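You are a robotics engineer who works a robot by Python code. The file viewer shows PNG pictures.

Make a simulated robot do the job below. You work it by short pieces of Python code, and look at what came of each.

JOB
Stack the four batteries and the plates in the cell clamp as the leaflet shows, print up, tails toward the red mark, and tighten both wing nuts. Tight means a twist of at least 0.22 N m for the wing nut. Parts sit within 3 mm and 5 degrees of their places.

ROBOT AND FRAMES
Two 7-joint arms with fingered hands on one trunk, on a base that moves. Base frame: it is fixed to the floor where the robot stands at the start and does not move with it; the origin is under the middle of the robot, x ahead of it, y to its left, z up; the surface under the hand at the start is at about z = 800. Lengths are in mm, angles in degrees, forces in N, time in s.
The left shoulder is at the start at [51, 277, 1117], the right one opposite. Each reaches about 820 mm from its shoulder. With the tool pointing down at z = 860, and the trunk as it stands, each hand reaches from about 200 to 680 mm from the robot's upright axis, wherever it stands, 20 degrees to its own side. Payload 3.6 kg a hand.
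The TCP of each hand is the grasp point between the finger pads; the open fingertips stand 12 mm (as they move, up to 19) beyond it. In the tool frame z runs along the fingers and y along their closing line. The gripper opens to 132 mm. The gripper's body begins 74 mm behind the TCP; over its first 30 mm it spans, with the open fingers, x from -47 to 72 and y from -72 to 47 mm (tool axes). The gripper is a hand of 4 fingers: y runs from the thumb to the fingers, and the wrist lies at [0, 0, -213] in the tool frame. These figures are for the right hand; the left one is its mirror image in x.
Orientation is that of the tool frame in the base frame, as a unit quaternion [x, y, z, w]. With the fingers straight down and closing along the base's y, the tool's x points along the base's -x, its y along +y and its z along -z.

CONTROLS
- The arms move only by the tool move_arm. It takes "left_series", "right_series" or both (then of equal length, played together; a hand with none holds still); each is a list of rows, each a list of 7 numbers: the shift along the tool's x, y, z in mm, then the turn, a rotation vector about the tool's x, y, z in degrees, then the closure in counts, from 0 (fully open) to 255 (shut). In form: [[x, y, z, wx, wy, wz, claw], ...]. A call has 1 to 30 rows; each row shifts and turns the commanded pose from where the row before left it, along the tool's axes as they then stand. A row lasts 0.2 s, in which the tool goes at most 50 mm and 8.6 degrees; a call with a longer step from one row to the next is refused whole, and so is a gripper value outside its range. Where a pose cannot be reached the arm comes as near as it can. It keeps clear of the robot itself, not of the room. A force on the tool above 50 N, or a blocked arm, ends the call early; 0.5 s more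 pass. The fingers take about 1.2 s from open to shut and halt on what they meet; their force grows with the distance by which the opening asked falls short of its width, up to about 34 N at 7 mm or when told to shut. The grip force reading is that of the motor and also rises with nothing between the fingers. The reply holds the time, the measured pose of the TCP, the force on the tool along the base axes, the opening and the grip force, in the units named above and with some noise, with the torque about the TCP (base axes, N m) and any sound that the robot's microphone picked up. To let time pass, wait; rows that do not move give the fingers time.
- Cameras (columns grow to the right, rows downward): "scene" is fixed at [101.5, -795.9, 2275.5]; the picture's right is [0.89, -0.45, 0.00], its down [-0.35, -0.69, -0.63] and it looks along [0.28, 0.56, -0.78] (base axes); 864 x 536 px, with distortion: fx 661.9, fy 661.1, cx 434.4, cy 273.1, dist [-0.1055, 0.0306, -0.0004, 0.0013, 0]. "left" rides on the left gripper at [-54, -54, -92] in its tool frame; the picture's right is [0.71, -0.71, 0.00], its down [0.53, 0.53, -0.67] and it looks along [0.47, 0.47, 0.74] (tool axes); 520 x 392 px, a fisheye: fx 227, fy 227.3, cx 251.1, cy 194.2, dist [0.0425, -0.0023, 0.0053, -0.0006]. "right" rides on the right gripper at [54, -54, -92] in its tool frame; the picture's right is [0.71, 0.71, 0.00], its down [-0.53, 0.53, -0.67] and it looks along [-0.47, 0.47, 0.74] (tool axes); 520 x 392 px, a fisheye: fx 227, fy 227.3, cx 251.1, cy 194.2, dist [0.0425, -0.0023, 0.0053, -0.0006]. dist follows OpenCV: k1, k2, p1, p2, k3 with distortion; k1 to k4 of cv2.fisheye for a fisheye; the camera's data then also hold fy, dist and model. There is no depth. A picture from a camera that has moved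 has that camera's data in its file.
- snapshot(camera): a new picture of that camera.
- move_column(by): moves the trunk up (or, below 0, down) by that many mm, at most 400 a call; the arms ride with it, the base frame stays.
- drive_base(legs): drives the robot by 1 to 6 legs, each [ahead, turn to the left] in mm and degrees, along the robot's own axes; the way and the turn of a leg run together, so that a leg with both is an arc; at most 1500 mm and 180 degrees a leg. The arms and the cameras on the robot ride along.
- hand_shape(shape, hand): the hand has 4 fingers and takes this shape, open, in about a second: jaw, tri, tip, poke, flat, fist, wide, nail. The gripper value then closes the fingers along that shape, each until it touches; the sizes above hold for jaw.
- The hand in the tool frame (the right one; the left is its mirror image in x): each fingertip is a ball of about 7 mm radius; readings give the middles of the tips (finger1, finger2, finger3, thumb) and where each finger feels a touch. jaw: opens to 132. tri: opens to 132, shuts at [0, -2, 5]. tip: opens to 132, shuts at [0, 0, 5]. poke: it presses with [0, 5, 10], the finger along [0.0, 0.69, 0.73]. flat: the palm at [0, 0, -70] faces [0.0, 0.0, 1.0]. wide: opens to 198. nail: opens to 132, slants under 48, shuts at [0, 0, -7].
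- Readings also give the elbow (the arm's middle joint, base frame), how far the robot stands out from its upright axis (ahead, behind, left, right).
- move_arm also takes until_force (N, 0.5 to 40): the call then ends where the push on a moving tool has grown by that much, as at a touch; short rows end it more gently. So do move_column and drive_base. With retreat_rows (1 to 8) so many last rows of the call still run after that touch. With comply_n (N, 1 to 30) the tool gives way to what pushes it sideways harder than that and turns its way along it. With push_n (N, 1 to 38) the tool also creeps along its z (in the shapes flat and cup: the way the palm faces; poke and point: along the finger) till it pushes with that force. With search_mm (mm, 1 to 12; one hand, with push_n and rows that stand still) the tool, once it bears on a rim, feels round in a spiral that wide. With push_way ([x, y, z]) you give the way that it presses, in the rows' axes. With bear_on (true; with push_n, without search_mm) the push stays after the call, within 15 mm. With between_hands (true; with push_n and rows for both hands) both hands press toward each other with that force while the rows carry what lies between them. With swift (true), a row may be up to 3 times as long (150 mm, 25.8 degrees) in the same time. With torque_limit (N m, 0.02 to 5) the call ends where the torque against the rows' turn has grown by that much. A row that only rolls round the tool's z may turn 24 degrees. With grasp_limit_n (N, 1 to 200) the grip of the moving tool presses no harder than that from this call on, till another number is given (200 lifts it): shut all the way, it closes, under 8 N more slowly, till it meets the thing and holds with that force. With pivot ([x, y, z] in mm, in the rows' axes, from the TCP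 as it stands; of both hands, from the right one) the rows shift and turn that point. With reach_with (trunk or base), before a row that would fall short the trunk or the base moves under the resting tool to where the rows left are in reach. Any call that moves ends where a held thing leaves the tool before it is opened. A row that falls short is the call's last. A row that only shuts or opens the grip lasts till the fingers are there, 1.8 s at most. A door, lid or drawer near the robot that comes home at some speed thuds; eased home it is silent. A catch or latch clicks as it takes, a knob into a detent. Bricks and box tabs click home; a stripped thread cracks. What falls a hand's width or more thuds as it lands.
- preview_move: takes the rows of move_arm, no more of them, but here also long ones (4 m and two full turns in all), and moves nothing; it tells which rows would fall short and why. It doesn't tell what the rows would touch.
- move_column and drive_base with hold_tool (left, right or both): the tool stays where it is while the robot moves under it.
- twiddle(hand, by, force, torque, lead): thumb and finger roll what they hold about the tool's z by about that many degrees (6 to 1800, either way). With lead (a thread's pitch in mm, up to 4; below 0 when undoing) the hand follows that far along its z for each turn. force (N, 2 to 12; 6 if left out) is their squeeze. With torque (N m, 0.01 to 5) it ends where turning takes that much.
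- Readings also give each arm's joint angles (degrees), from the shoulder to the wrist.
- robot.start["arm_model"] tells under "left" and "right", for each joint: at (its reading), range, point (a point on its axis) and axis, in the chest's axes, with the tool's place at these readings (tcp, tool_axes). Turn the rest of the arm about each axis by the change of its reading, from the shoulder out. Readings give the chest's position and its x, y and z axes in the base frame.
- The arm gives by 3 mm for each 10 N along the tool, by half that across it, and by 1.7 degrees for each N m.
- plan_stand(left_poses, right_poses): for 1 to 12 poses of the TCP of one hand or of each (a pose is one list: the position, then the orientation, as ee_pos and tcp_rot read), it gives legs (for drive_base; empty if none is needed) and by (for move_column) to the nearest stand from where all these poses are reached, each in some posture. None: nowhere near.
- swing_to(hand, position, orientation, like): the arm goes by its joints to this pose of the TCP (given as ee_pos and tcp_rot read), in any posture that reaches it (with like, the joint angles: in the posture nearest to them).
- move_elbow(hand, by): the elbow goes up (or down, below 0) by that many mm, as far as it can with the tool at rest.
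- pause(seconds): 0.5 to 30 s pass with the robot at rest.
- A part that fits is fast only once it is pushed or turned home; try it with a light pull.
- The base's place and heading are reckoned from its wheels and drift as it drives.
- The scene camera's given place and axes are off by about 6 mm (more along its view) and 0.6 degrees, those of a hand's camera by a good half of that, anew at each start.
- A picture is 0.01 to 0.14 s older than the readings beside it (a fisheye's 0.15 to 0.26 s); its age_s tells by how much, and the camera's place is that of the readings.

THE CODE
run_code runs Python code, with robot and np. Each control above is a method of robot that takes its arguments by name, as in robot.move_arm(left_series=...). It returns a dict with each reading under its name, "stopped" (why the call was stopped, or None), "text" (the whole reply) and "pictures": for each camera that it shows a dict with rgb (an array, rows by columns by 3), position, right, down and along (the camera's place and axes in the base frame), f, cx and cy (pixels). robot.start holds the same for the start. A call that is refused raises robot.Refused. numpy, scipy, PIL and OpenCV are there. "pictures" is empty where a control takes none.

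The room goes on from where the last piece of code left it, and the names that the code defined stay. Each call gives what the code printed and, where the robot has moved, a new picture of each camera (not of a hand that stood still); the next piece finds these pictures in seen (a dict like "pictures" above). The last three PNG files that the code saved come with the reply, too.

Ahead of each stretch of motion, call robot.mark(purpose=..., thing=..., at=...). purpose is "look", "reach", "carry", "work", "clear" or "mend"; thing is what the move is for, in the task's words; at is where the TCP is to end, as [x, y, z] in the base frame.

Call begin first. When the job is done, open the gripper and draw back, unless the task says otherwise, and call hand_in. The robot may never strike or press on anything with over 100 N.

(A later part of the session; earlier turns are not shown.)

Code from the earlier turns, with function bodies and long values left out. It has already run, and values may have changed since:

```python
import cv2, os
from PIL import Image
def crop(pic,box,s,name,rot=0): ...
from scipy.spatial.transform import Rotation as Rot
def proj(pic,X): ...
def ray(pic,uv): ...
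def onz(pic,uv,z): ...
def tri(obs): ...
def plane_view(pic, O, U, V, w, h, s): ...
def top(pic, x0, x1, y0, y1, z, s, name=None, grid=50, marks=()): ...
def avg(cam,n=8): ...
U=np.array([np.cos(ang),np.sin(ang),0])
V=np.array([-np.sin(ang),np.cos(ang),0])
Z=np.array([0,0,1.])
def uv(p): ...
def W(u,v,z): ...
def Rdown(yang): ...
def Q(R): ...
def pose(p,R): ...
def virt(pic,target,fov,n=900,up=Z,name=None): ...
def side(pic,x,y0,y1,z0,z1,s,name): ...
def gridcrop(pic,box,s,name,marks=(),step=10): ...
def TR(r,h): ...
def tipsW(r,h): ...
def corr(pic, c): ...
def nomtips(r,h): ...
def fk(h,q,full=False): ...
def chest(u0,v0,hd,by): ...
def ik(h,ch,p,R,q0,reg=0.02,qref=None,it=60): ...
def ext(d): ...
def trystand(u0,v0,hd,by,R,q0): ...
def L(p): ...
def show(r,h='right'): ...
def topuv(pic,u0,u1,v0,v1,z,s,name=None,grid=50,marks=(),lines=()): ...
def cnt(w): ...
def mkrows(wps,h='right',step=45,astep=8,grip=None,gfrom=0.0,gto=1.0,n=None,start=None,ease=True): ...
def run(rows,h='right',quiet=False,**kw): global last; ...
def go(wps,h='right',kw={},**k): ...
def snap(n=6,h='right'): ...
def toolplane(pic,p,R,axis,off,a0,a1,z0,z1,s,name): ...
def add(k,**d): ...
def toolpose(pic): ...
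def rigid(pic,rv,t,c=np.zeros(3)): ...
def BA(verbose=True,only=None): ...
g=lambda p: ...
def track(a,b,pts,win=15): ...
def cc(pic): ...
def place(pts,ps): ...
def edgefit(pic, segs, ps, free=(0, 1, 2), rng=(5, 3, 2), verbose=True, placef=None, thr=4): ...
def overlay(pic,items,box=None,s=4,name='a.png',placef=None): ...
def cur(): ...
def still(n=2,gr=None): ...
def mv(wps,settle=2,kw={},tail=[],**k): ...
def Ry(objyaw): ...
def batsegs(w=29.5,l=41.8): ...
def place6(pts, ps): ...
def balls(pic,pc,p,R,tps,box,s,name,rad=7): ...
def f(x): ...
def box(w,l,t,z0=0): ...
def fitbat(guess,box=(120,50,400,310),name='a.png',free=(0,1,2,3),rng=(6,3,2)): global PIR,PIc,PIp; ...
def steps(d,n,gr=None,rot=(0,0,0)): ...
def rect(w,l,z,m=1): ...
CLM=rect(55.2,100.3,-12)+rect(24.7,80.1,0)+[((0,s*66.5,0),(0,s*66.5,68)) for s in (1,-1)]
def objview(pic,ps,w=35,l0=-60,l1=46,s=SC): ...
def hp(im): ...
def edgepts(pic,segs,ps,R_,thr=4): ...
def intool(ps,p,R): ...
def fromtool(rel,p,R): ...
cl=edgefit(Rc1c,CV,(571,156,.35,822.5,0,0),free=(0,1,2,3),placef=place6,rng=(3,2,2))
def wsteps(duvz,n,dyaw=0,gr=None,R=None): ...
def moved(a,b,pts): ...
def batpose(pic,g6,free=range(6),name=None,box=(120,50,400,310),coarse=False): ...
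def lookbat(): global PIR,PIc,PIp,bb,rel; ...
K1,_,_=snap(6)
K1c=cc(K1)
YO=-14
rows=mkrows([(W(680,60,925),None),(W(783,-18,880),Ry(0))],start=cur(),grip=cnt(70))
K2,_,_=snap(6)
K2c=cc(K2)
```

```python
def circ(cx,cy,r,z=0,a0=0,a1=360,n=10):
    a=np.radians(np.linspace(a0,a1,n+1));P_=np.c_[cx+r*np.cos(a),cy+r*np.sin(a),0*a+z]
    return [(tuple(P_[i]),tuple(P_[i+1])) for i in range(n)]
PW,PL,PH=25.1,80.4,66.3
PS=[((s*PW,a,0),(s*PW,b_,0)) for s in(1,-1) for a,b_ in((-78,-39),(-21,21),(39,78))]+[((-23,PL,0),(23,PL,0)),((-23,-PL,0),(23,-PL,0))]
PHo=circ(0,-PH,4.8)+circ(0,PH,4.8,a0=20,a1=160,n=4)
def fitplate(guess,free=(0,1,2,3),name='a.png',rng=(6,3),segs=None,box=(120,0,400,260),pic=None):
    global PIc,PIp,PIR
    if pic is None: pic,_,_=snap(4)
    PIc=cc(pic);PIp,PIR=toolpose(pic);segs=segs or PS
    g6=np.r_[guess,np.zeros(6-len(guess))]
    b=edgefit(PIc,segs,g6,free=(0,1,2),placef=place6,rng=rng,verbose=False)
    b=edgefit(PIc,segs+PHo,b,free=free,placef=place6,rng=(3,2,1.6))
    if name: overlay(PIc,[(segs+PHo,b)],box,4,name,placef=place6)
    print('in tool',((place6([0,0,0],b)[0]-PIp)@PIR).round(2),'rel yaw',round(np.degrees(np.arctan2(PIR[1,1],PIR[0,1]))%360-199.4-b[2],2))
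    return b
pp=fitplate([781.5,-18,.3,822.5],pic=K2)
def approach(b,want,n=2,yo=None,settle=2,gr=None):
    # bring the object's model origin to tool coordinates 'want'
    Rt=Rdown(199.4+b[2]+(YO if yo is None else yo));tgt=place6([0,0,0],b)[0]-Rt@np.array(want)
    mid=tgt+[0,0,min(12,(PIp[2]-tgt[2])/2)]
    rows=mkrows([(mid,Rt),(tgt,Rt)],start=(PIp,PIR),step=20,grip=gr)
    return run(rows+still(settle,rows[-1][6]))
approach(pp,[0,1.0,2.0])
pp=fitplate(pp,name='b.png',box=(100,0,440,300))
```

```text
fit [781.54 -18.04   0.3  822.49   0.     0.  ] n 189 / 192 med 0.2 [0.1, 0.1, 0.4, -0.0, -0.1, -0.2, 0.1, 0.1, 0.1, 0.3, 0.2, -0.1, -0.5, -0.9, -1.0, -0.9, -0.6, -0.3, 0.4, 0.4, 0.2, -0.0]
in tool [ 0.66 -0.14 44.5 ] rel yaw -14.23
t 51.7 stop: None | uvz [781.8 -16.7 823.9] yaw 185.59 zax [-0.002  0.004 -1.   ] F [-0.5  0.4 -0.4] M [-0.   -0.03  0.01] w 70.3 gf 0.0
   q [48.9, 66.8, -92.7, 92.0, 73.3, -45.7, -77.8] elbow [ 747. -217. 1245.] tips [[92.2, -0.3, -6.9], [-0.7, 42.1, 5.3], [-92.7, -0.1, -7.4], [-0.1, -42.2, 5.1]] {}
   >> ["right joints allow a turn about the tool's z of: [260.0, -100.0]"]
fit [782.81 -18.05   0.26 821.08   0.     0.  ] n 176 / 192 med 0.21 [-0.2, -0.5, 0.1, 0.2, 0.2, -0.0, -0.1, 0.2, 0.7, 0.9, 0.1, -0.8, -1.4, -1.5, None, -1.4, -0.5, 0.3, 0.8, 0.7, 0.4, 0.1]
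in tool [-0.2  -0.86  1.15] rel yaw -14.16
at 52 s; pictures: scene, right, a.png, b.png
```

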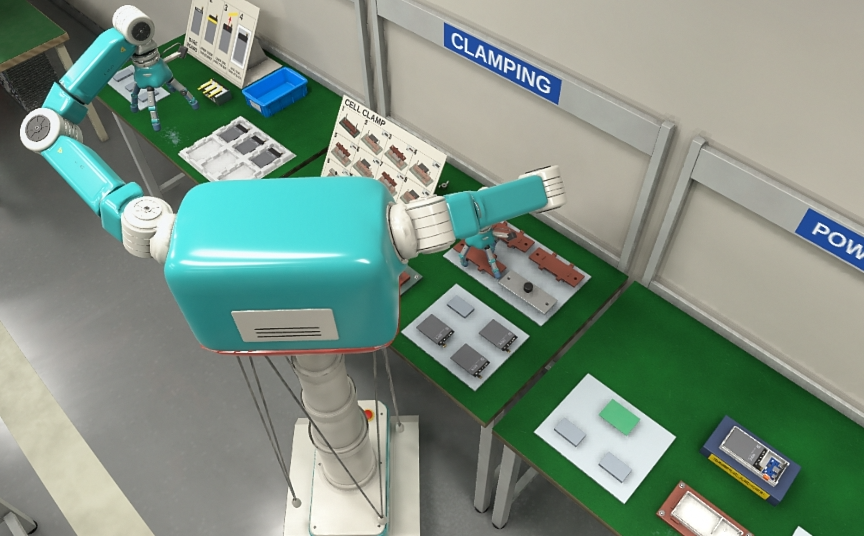

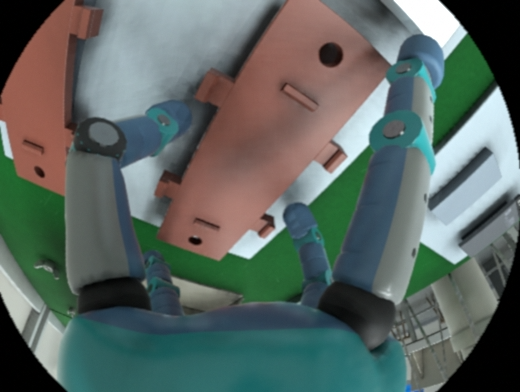

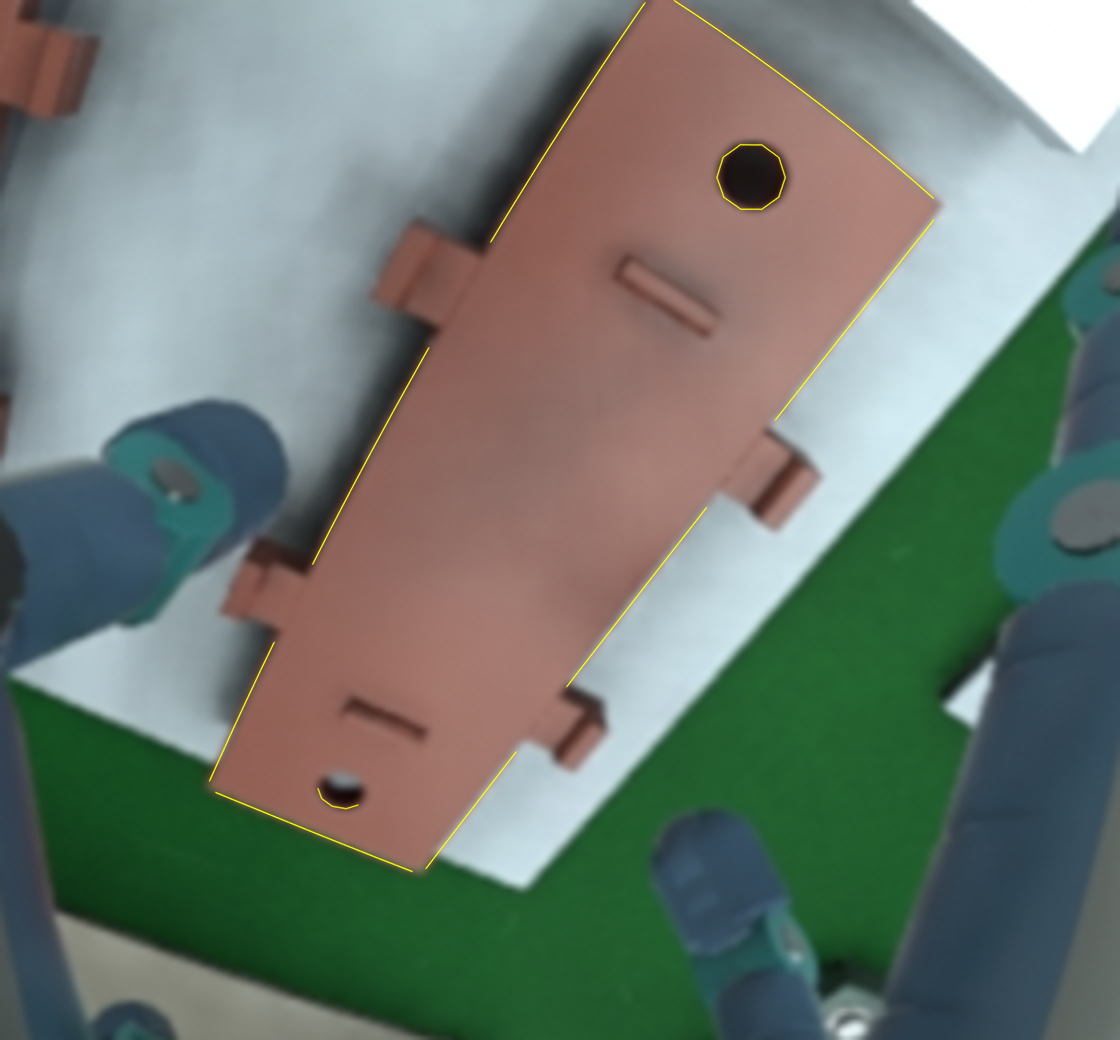

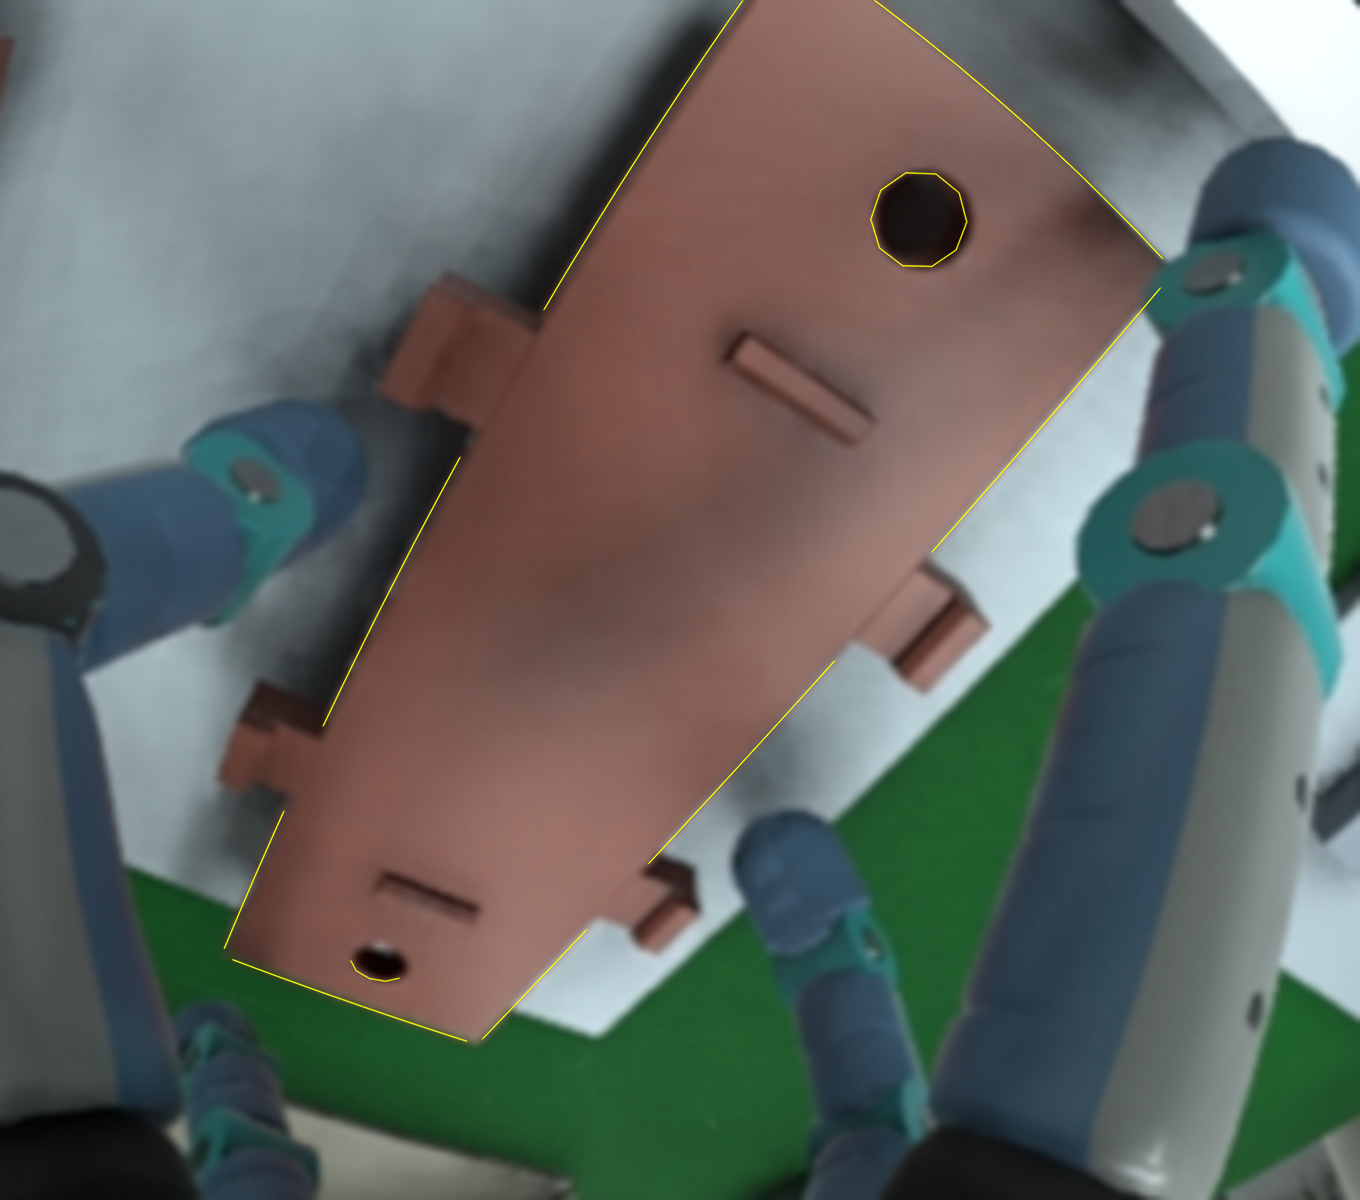

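```python
PS=[((-PW,a,0),(-PW,b_,0)) for a,b_ in((-78,-39),(-21,21),(39,78))]+[((-23,PL,0),(23,PL,0)),((-23,-PL,0),(23,-PL,0))]
pp=fitplate(pp,pic=None,name=None,rng=(2,))
run(steps([0,-0.9,-0.4],1,255)+still(4,255),grasp_limit_n=3.5)
pp=fitplate(pp,free=range(6),name='b.png',box=(100,0,440,300),rng=(3,))
```

```text
fit [782.59 -18.04   0.25 820.89   0.     0.  ] n 125 / 133 med 0.19 [-0.0, 0.0, -0.1, 0.1, 0.1, 0.4, 0.7, 0.1, -0.6, -1.0, -1.4, -1.4, -1.5, -0.9, -0.1, 0.5, 0.5, 0.2, -0.0]
in tool [-0.15 -0.65  1.34] rel yaw -14.15
t 54.2 stop: None | uvz [783.1 -15.8 824.8] yaw 185.59 zax [-0.002  0.004 -1.   ] F [ 0.5 -0.8 -0.6] M [ 0.01  0.01 -0.03] w 47.7 gf 3.1
   q [48.9, 66.8, -92.6, 91.7, 73.6, -45.7, -78.2] elbow [ 748. -218. 1245.] tips [[88.5, 0.5, -2.9], [1.0, 31.8, 5.3], [-85.9, -0.8, -0.7], [-0.3, -29.5, 5.1]] {'right_touch': [[83.9, 0.8, 1.6], [-1.1, 26.9, 5.0], None, [1.0, -24.1, 5.4]]}
   >> ["right joints allow a turn about the tool's z of: [260.0, -100.0]"]
fit [781.44 -18.03  -0.91 822.88   0.23   0.47] n 127 / 133 med 0.2 [-0.0, 0.0, -0.1, 0.1, 0.1, -0.0, 0.1, -0.2, -0.6, -1.0, -1.4, -1.4, -1.5, -0.8, -0.3, 0.4, 0.4, 0.4, 0.1]
in tool [0.35 2.05 1.81] rel yaw -13.0
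at 54 s; pictures: scene, right, b.png
```

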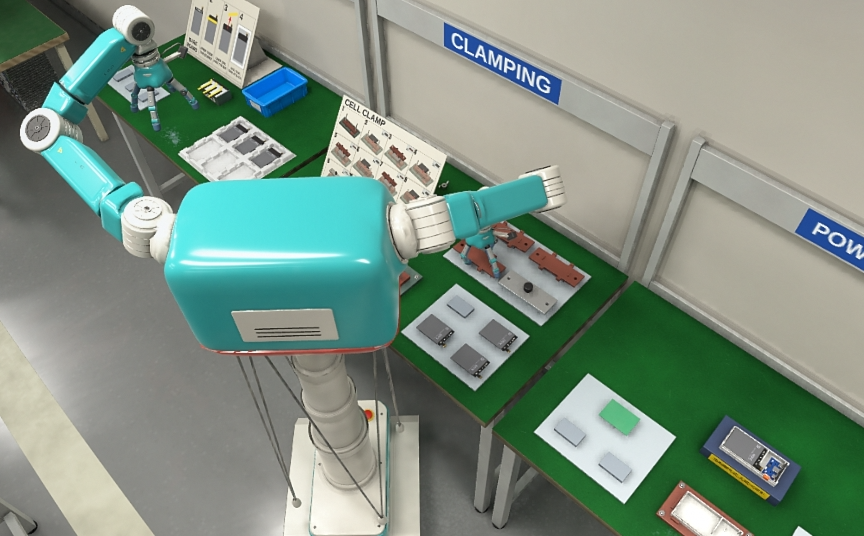

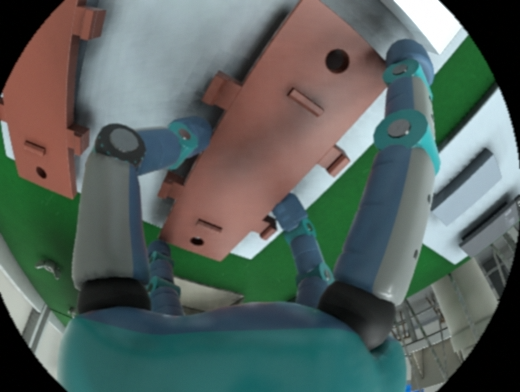

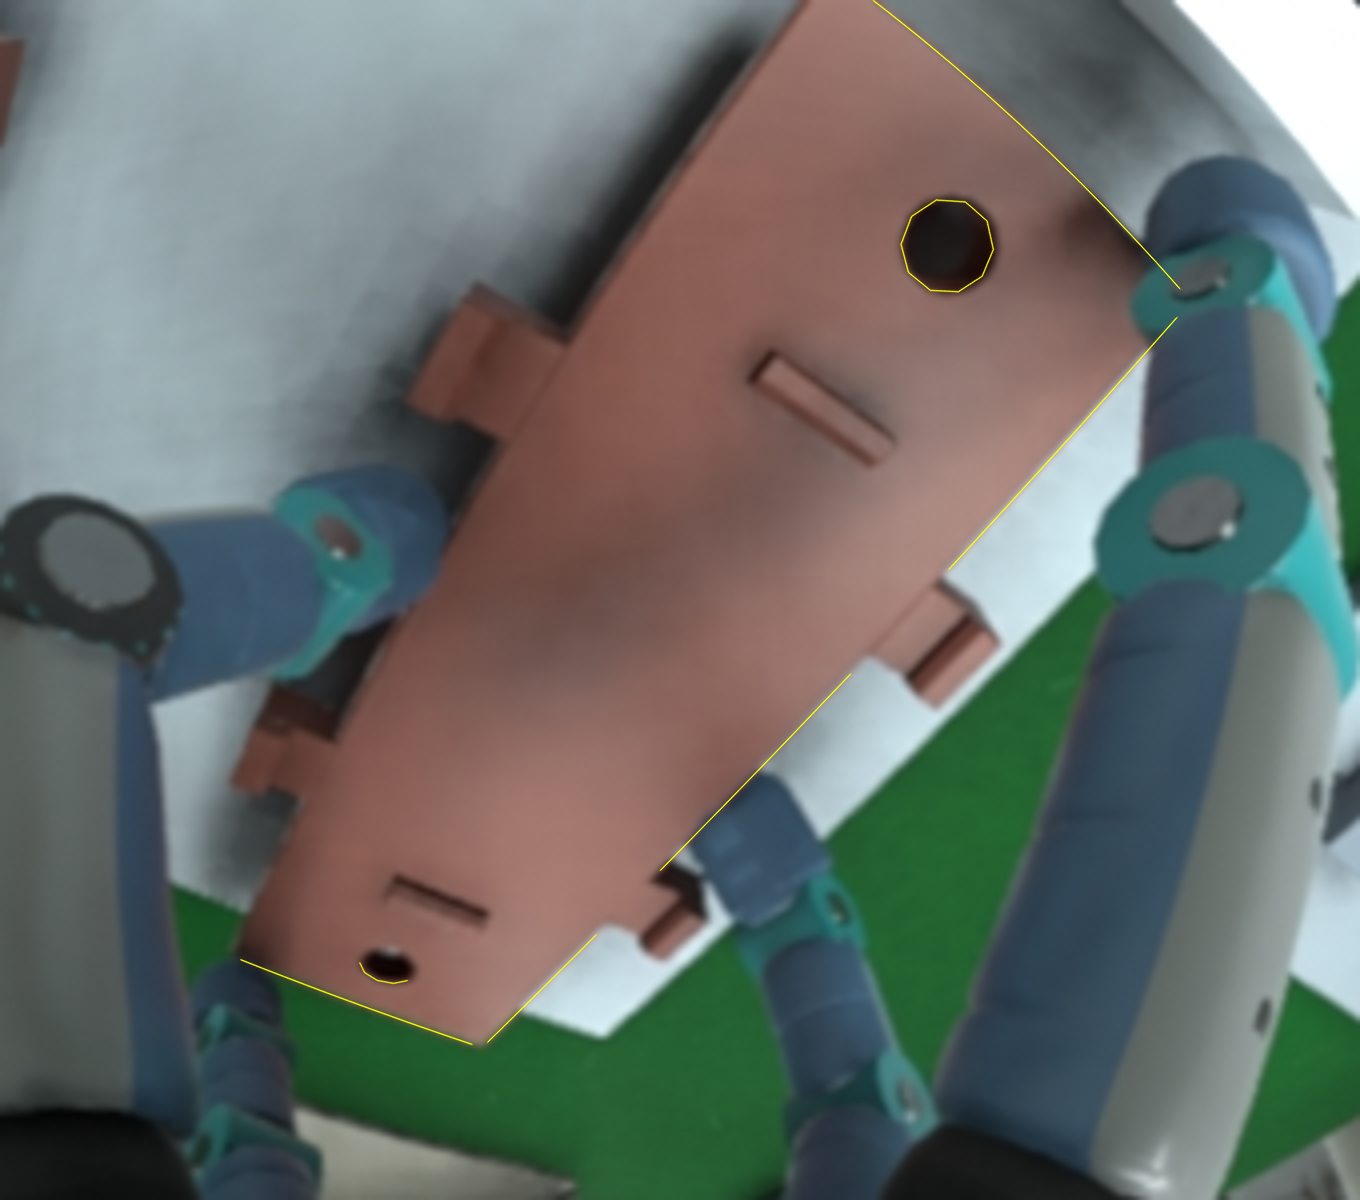

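```python
PW=24.7
PS=[((-PW,a,0),(-PW,b_,0)) for a,b_ in((-72,-39),(-21,0),(39,78))]+[((-23,PL,0),(15,PL,0)),((-15,-PL,0),(20,-PL,0))]
PHo=circ(0,-PH,5.05,n=12)+circ(0,PH,5.05,a0=0,a1=180,n=6)
robot.mark(purpose='carry',thing='first plate',at=L(W(571,156,840)))
run(steps([0,0,-4],1)+steps([0,0,-16],2)+still(2))
pp=fitplate(pp+[0,0,0,20,0,0],free=range(6),name='b.png',box=(100,0,440,300),rng=(5,3))
```

```text
t 55.4 stop: None | uvz [783.3 -17.8 844. ] yaw 185.59 zax [-0.002  0.004 -1.   ] F [ 0.4  0.2 -1.4] M [-0.05  0.01  0.01] w 47.7 gf 3.6
   q [50.2, 69.4, -92.0, 95.2, 74.0, -47.4, -77.7] elbow [ 750. -221. 1257.] tips [[84.8, 0.1, -0.7], [1.0, 31.8, 5.3], [-85.9, -0.8, -0.7], [-0.3, -29.5, 5.1]] {'right_touch': [[83.7, -0.6, 5.3], [-1.0, 26.9, 4.6], [-80.2, -0.6, 0.2], [0.9, -25.3, 5.3]]}
   >> ["right joints allow a turn about the tool's z of: [260.0, -100.0]"]
fit [779.81 -18.62  -1.16 841.15   1.91  -0.07] n 116 / 117 med 0.12 [0.1, -0.2, 0.0, 0.1, 0.1, -0.0, 0.1, -0.0, -0.1, -0.2, 0.1, 0.1, 0.0, -0.3, 0.4, 0.0, -0.1, 0.2, 0.3, 0.6, 0.4, 0.4, 0.6]
in tool [0.73 2.4  2.3 ] rel yaw -12.8
at 55 s; pictures: scene, right, b.png
```

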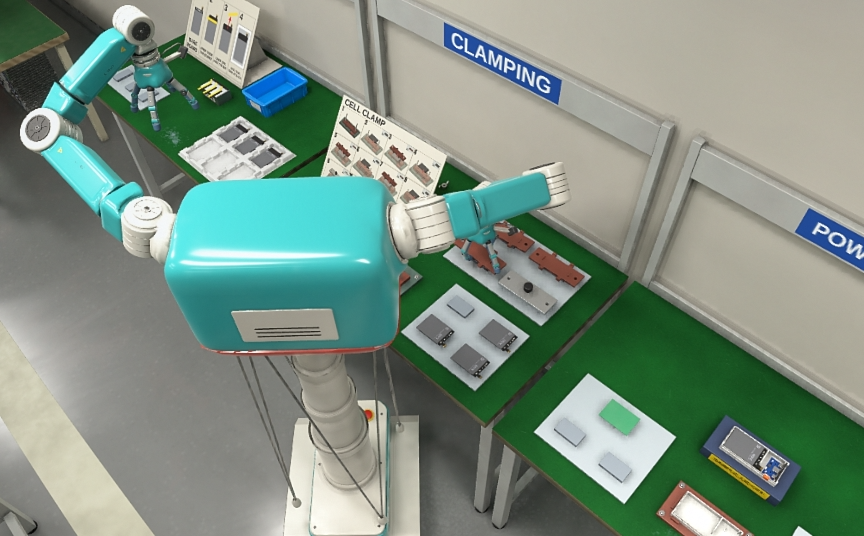

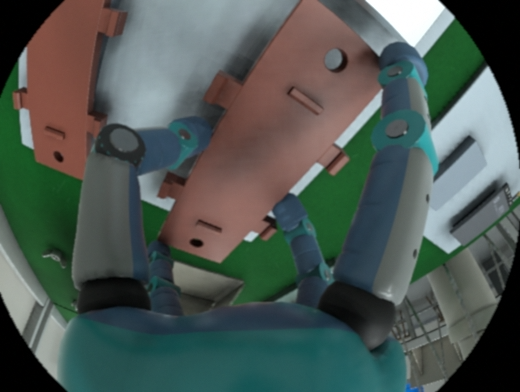

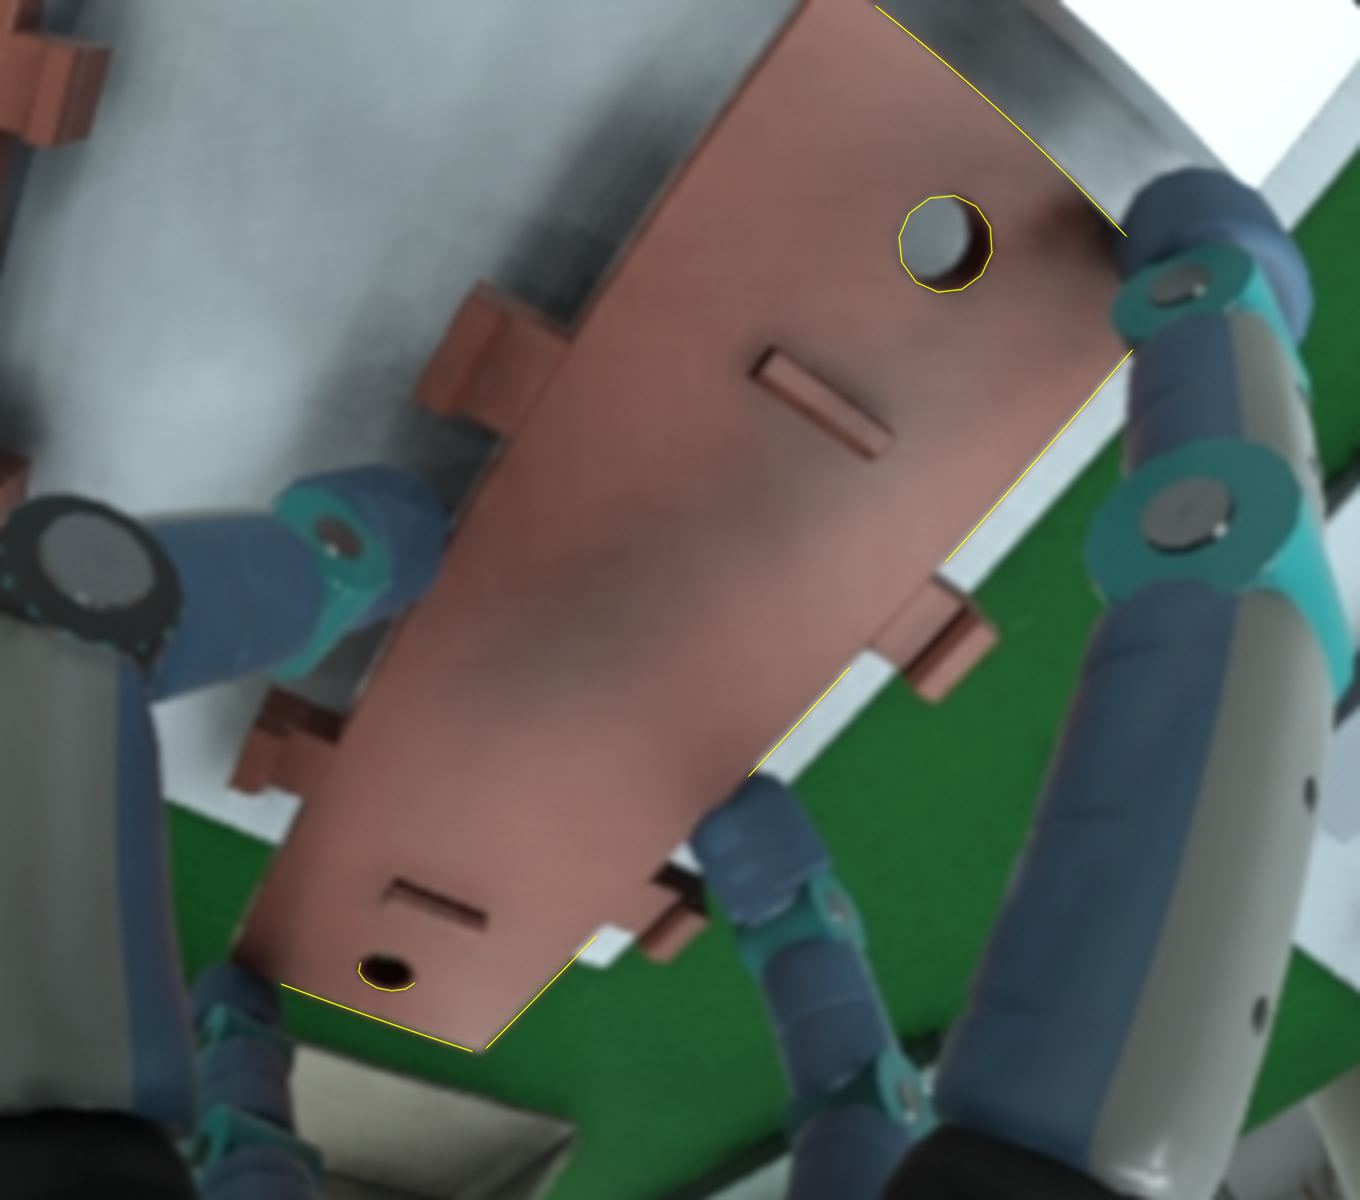

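```python
gridcrop(PIc,(20,210,100,330),9,'c.png')
rel=intool(pp,PIp,PIR)
def toolfor(rel,u,v,yaw,z,tu=0,tv=0):
    Rw=np.c_[U,V,Z]@Rot.from_euler('xyz',[tu,tv,yaw],degrees=True).as_matrix();R=Rw@rel[1].T
    return W(u,v,z)-R@rel[0],R
tp,tR=toolfor(rel,570.6,155.6,0.35,903)
mv([(W(745,0,898),None),(W(630,80,917),tR),(tp+W(3,-6,8),tR),(tp,tR)],step=40)
pic,_,_=snap(6);p,R=toolpose(pic)
pp=fitplate(fromtool(rel,p,R),free=range(6),name=None,rng=(2,),pic=pic);rel=intool(pp,PIp,PIR)
BOLT=[((0,s*PH,40),(0,s*PH,69)) for s in(1,-1)]+circ(0,PH,3,69)+circ(0,-PH,3,69)
overlay(PIc,[(PS+PHo,pp),(CLM[:8]+BOLT,np.array([570.6,155.6,.35,823,0,0]))],(100,0,440,300),4,'a.png',place6)
```

```text
t 57.7 stop: None | uvz [573.7 157.7 905. ] yaw 186.82 zax [ 0.002 -0.033 -0.999] F [-0.3  0.  -0.3] M [ 0.03 -0.   -0.07] w 47.7 gf 3.8
   q [61.9, 39.4, -88.5, 107.6, 64.9, -73.6, -37.4] elbow [ 730.  -57. 1221.] tips [[84.8, 0.1, -0.7], [1.0, 31.8, 5.3], [-85.9, -0.8, -0.7], [-0.3, -29.5, 5.1]] {'right_touch': [None, [-0.5, 27.3, 5.0], [-80.2, -1.2, 0.5], [0.8, -25.9, 5.9]]}
   >> ["right joints allow a turn about the tool's z of: [250.0, -140.0]"]
   cam-derived [574.8 156.8 905.4] 186.88
fit [572.4  156.62   0.25 903.08  -0.13  -0.12] n 113 / 117 med 0.1 [0.0, -0.0, -0.0, 0.1, 0.0, -0.0, -0.0, 0.4, -0.2, -0.2, 0.1, 0.1, 0.0, -0.1, 0.6, -0.2, -0.1, 0.2, 0.3, 0.5, 0.4, 0.4, 0.7]
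in tool [0.66 2.31 2.29] rel yaw -12.77
at 58 s; pictures: scene, right, c.png, a.png
```

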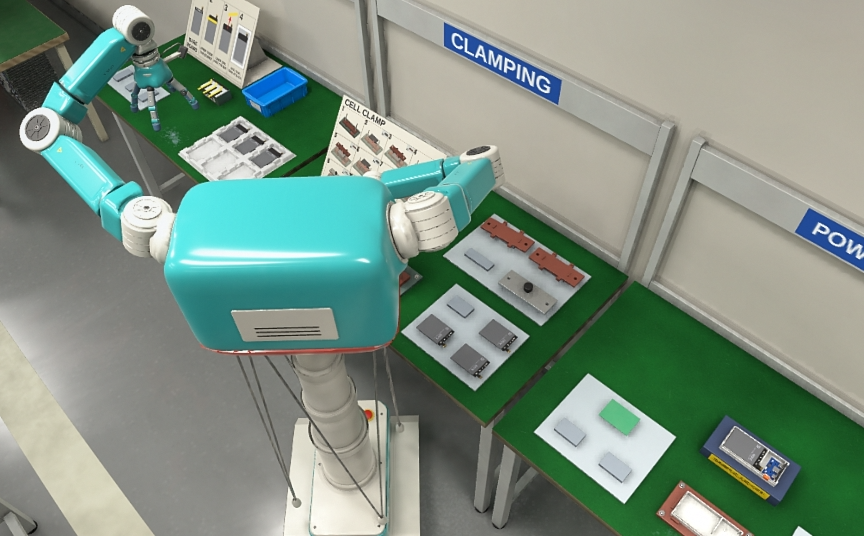

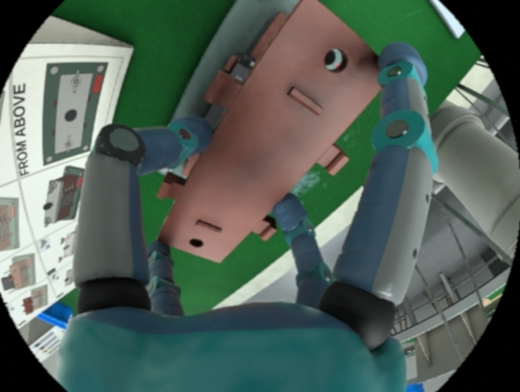

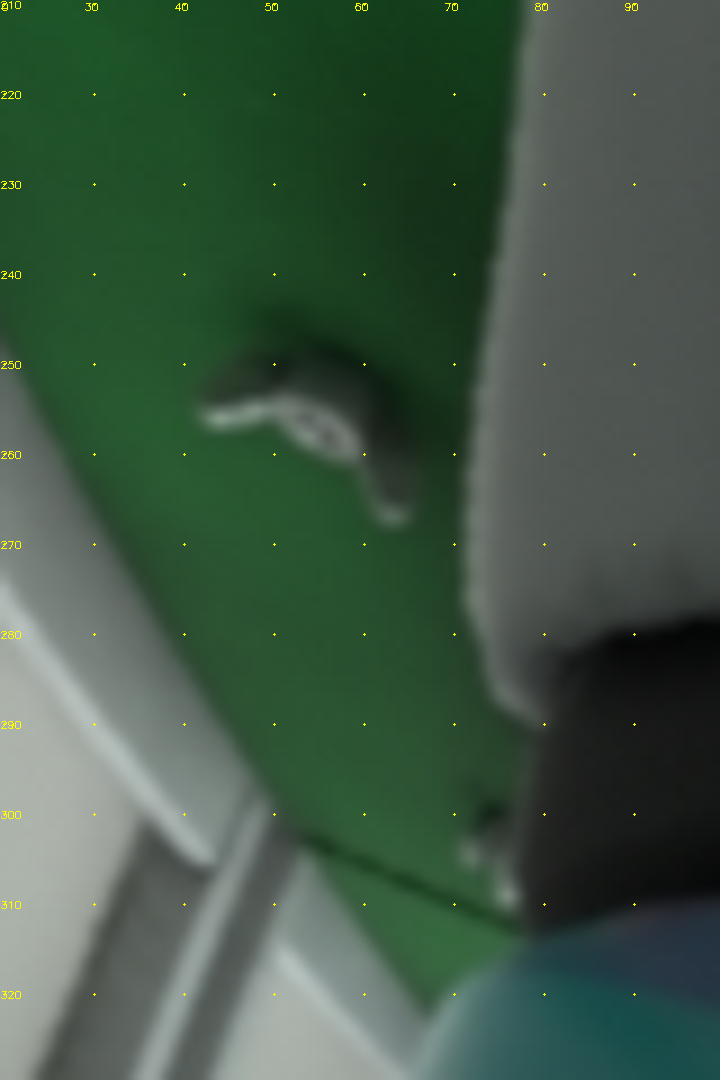

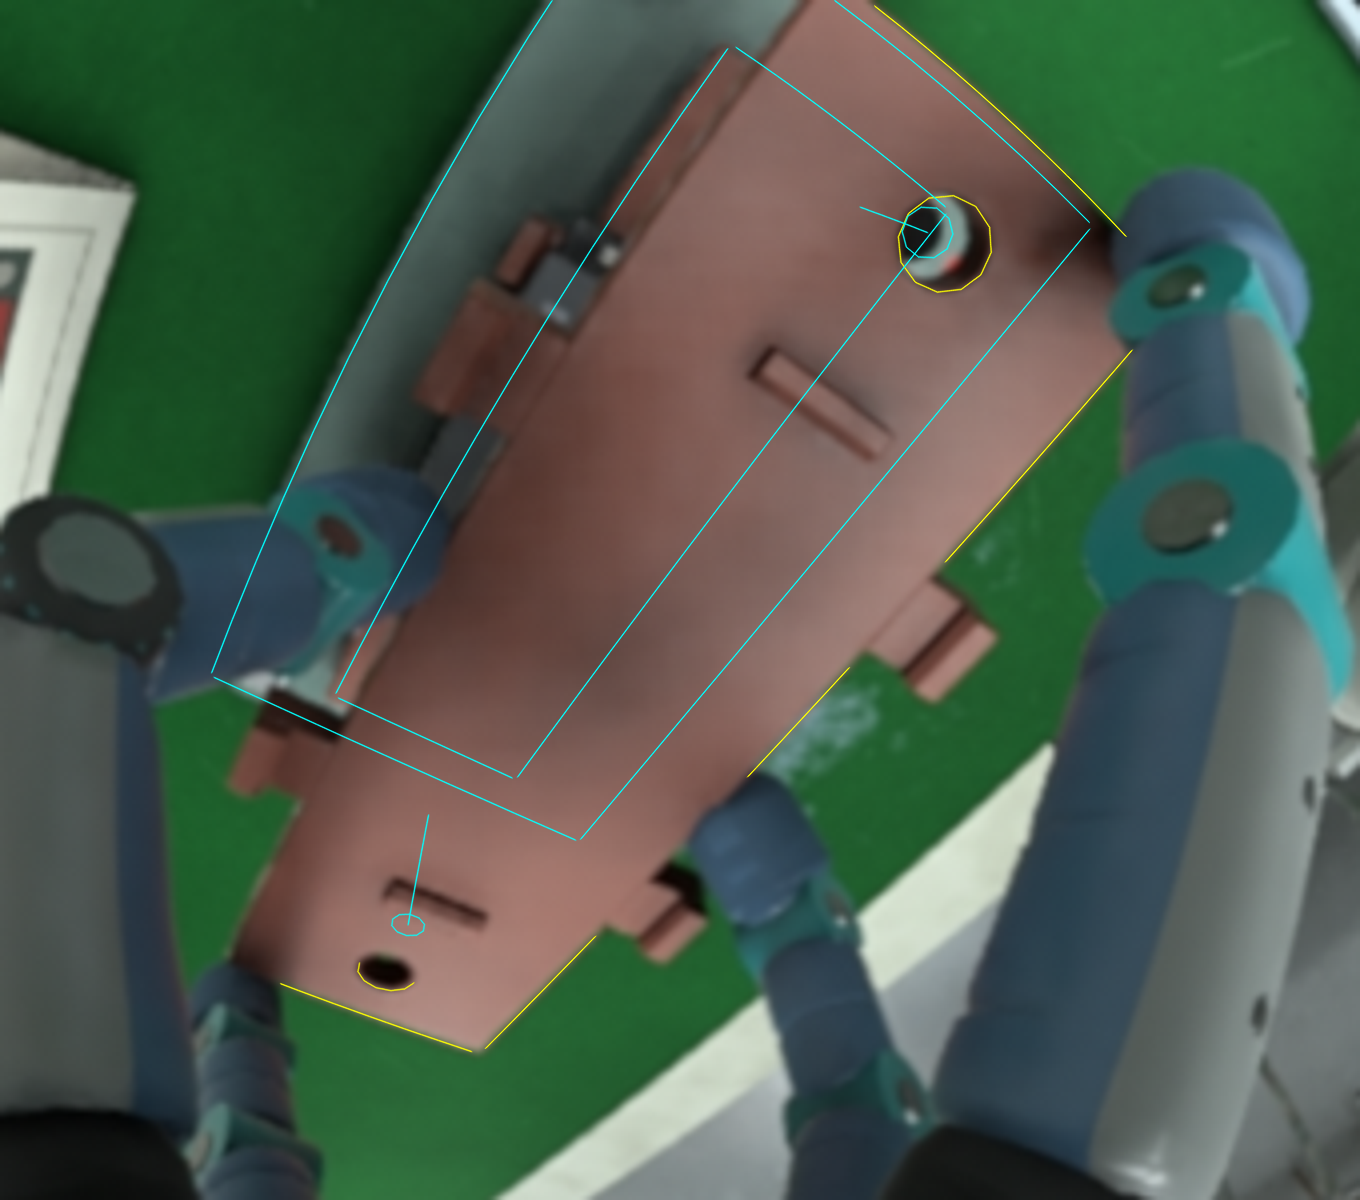

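```python
def holeview(pp,zb=892,name='a.png',hs=-1,hp_=None,r=5.05,th=5):
    h=uv(place6([0,hs*(hp_ or PH),0],pp)[0]);s=30
    im=topuv(PIc,h[0]-14,h[0]+14,h[1]-14,h[1]+14,zb,s,grid=0)
    c=(14*s,14*s)
    for k in range(-12,13,2):
        for j in range(-12,13,2): cv2.circle(im,(c[0]+k*s,c[1]+j*s),1,(255,255,0),-1)
    cv2.circle(im,c,3*s,(0,255,255),1);cv2.drawMarker(im,c,(0,255,255),cv2.MARKER_CROSS,14,1)
    Image.fromarray(im).save(name);print('hole',h.round(2))
holeview(pp)
CV2=[((55.2,-85,-12),(55.2,15,-12)),((55.2,85,-12),(55.2,99,-12))]
clx=edgefit(PIc,CV2,np.array([571,155.6,.35,823,0,0]),free=(0,2),placef=place6,rng=(3,2))
```

```text
hole [572.68  90.32 903.24]
fit [571.7  155.6    0.09 823.     0.     0.  ] n 41 / 57 med 0.1 [0.0, None]
at 58 s; pictures: a.png
```

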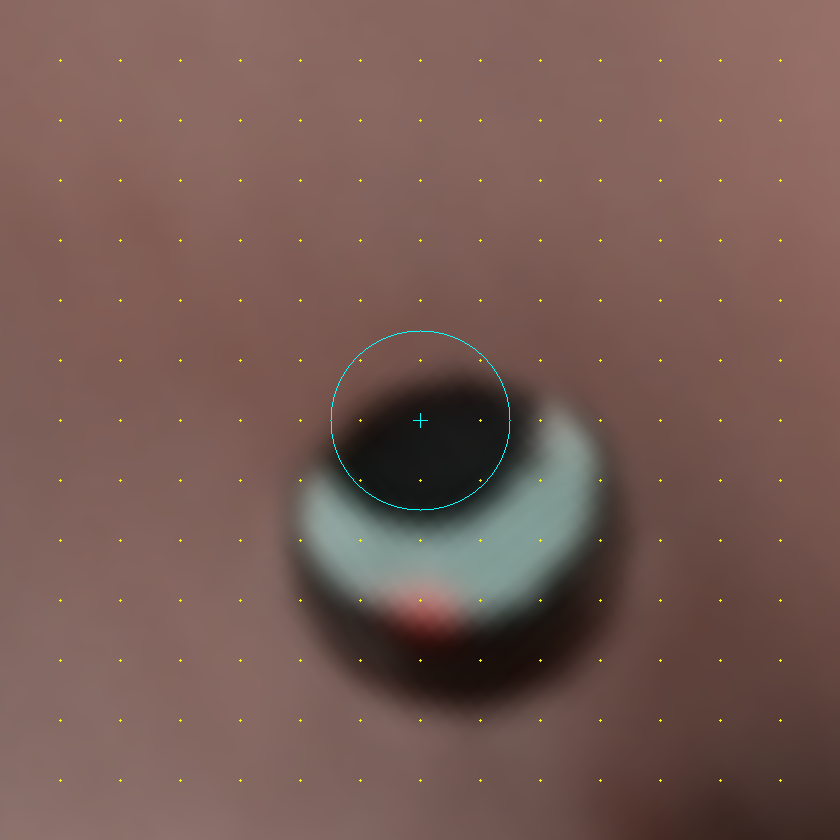

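```python
CK=[((55.2,-75,-12),(55.2,70,-12)),((-50,-100.3,-12),(45,-100.3,-12)),((-55.2,-98,-12),(-55.2,98,-12)),((-53,100.3,-12),(0,100.3,-12))]
ck=edgefit(K1c,CK,np.array([571.5,154,.35,823,0,0]),free=(0,1,2,3),placef=place6,rng=(4,3,2))
CK2=[((-22,-PL,0),(22,-PL,0)),((-22,PL,0),(-5,PL,0)),((-PW,46,0),(-PW,78,0)),((-PW,-65,0),(-PW,-58,0)),((PW,-78,0),(PW,-46,0))]
ck2=edgefit(K1c,CK2,ck,free=(0,1,2,3),placef=place6,rng=(3,2))
B2=[((e,s*PH,0),(e,s*PH,69)) for s in(1,-1) for e in (0,)]+sum([circ(0,s*PH,r_,z_) for s in(1,-1) for r_,z_ in((3.5,69),(3.5,0))],[])
overlay(K1c,[(B2+CK2,ck2)],(300,50,380,125),12,'a.png',place6)
overlay(K1c,[(B2+CK2,ck2)],(145,135,215,215),12,'b.png',place6)
```

```text
fit [570.69 153.54   0.36 820.96   0.     0.  ] n 238 / 243 med 0.11 [0.1, -0.0, -0.1, 0.1]
fit [570.94 153.31   0.43 822.73   0.     0.  ] n 62 / 65 med 0.12 [0.0, -0.3, 0.0, 0.5, -0.0]
at 58 s; pictures: a.png, b.png
```

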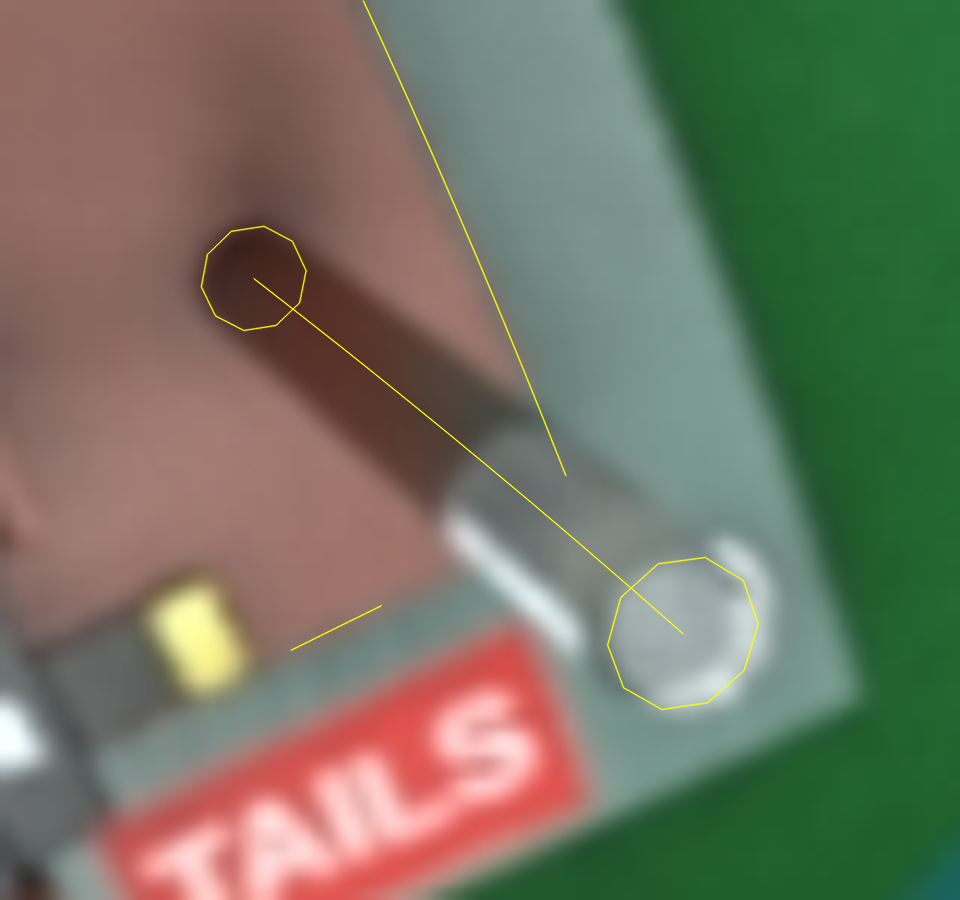

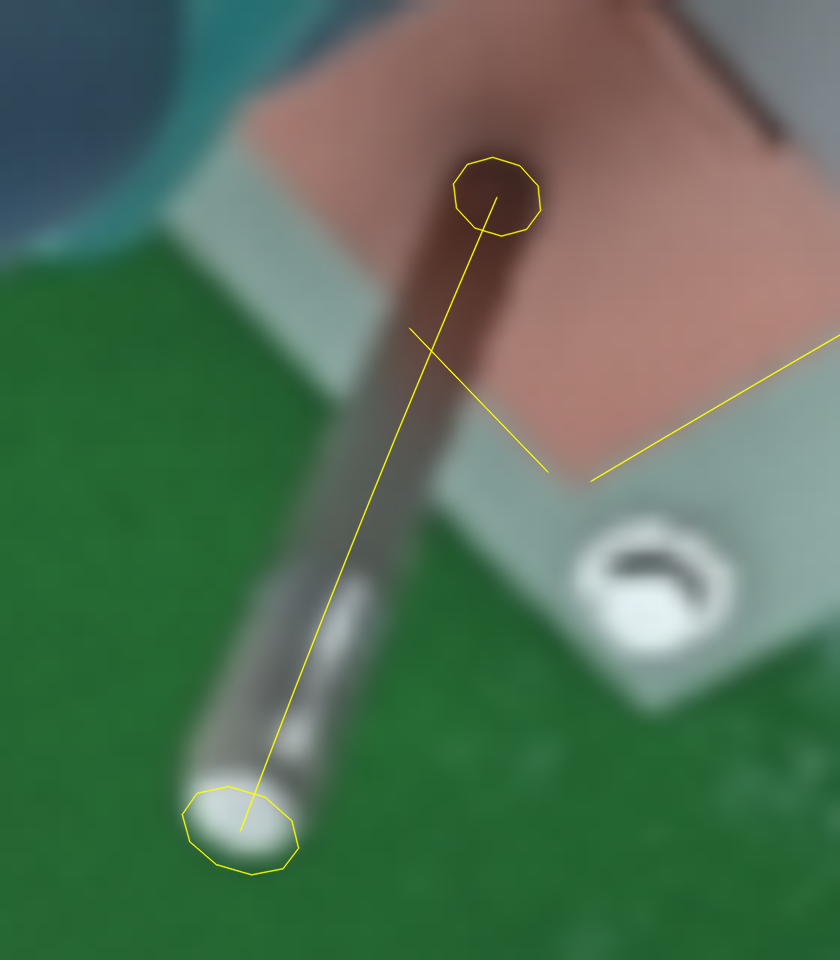

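```python
run(wsteps([-0.95,-0.5,-4],1,0.15)+wsteps([0,0,-16],5),until_force=2.5)
last=robot.pause(seconds=0.5);show(last)
pic,_,_=snap(6);p,R=toolpose(pic)
pp=fitplate(fromtool(rel,p,R),free=range(6),name='a.png',rng=(2,),pic=pic,box=(100,0,440,300))
```

```text
t 59.4 stop: None | uvz [573.2 157.  886.3] yaw 186.9 zax [ 0.004 -0.032 -0.999] F [ 0.   0.1 -0.7] M [-0.    0.02  0.01] w 47.7 gf 3.6
   q [60.2, 38.2, -89.5, 105.3, 63.1, -72.0, -38.0] elbow [ 725.  -60. 1209.] tips [[84.8, 0.1, -0.7], [1.0, 31.8, 5.3], [-85.9, -0.8, -0.7], [-0.3, -29.5, 5.1]] {'right_touch': [None, [-0.9, 26.7, 4.2], [-79.3, -1.3, -0.5], [1.2, -25.4, 4.8]]}
   >> ["right joints allow a turn about the tool's z of: [270.0, -140.0]"]
t 59.9 stop: None | uvz [574.2 156.9 885.9] yaw 186.9 zax [ 0.004 -0.032 -0.999] F [-0.2  0.2 -0.6] M [0.05 0.02 0.02] w 47.7 gf 3.7
   q [60.2, 38.2, -89.5, 105.1, 63.1, -72.0, -38.1] elbow [ 725.  -60. 1209.] tips [[84.8, 0.1, -0.7], [1.0, 31.8, 5.3], [-85.9, -0.8, -0.7], [-0.3, -29.5, 5.1]] {'right_touch': [None, [-1.7, 27.4, 4.1], [-79.8, -0.8, 0.1], [1.4, -24.1, 5.5]]}
fit [572.08 155.62   0.41 884.51  -0.36  -0.56] n 102 / 117 med 0.11 [0.1, -0.2, -0.0, -0.0, -0.1, -0.1, 0.1, 0.8, None, 1.0, 0.9, -0.2, None, 0.5, 1.4, 0.4, 0.3, -0.1, 0.1, -0.6, -1.1, None, -0.3]
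in tool [0.71 1.97 1.6 ] rel yaw -12.95
at 60 s; pictures: scene, right, a.png
```

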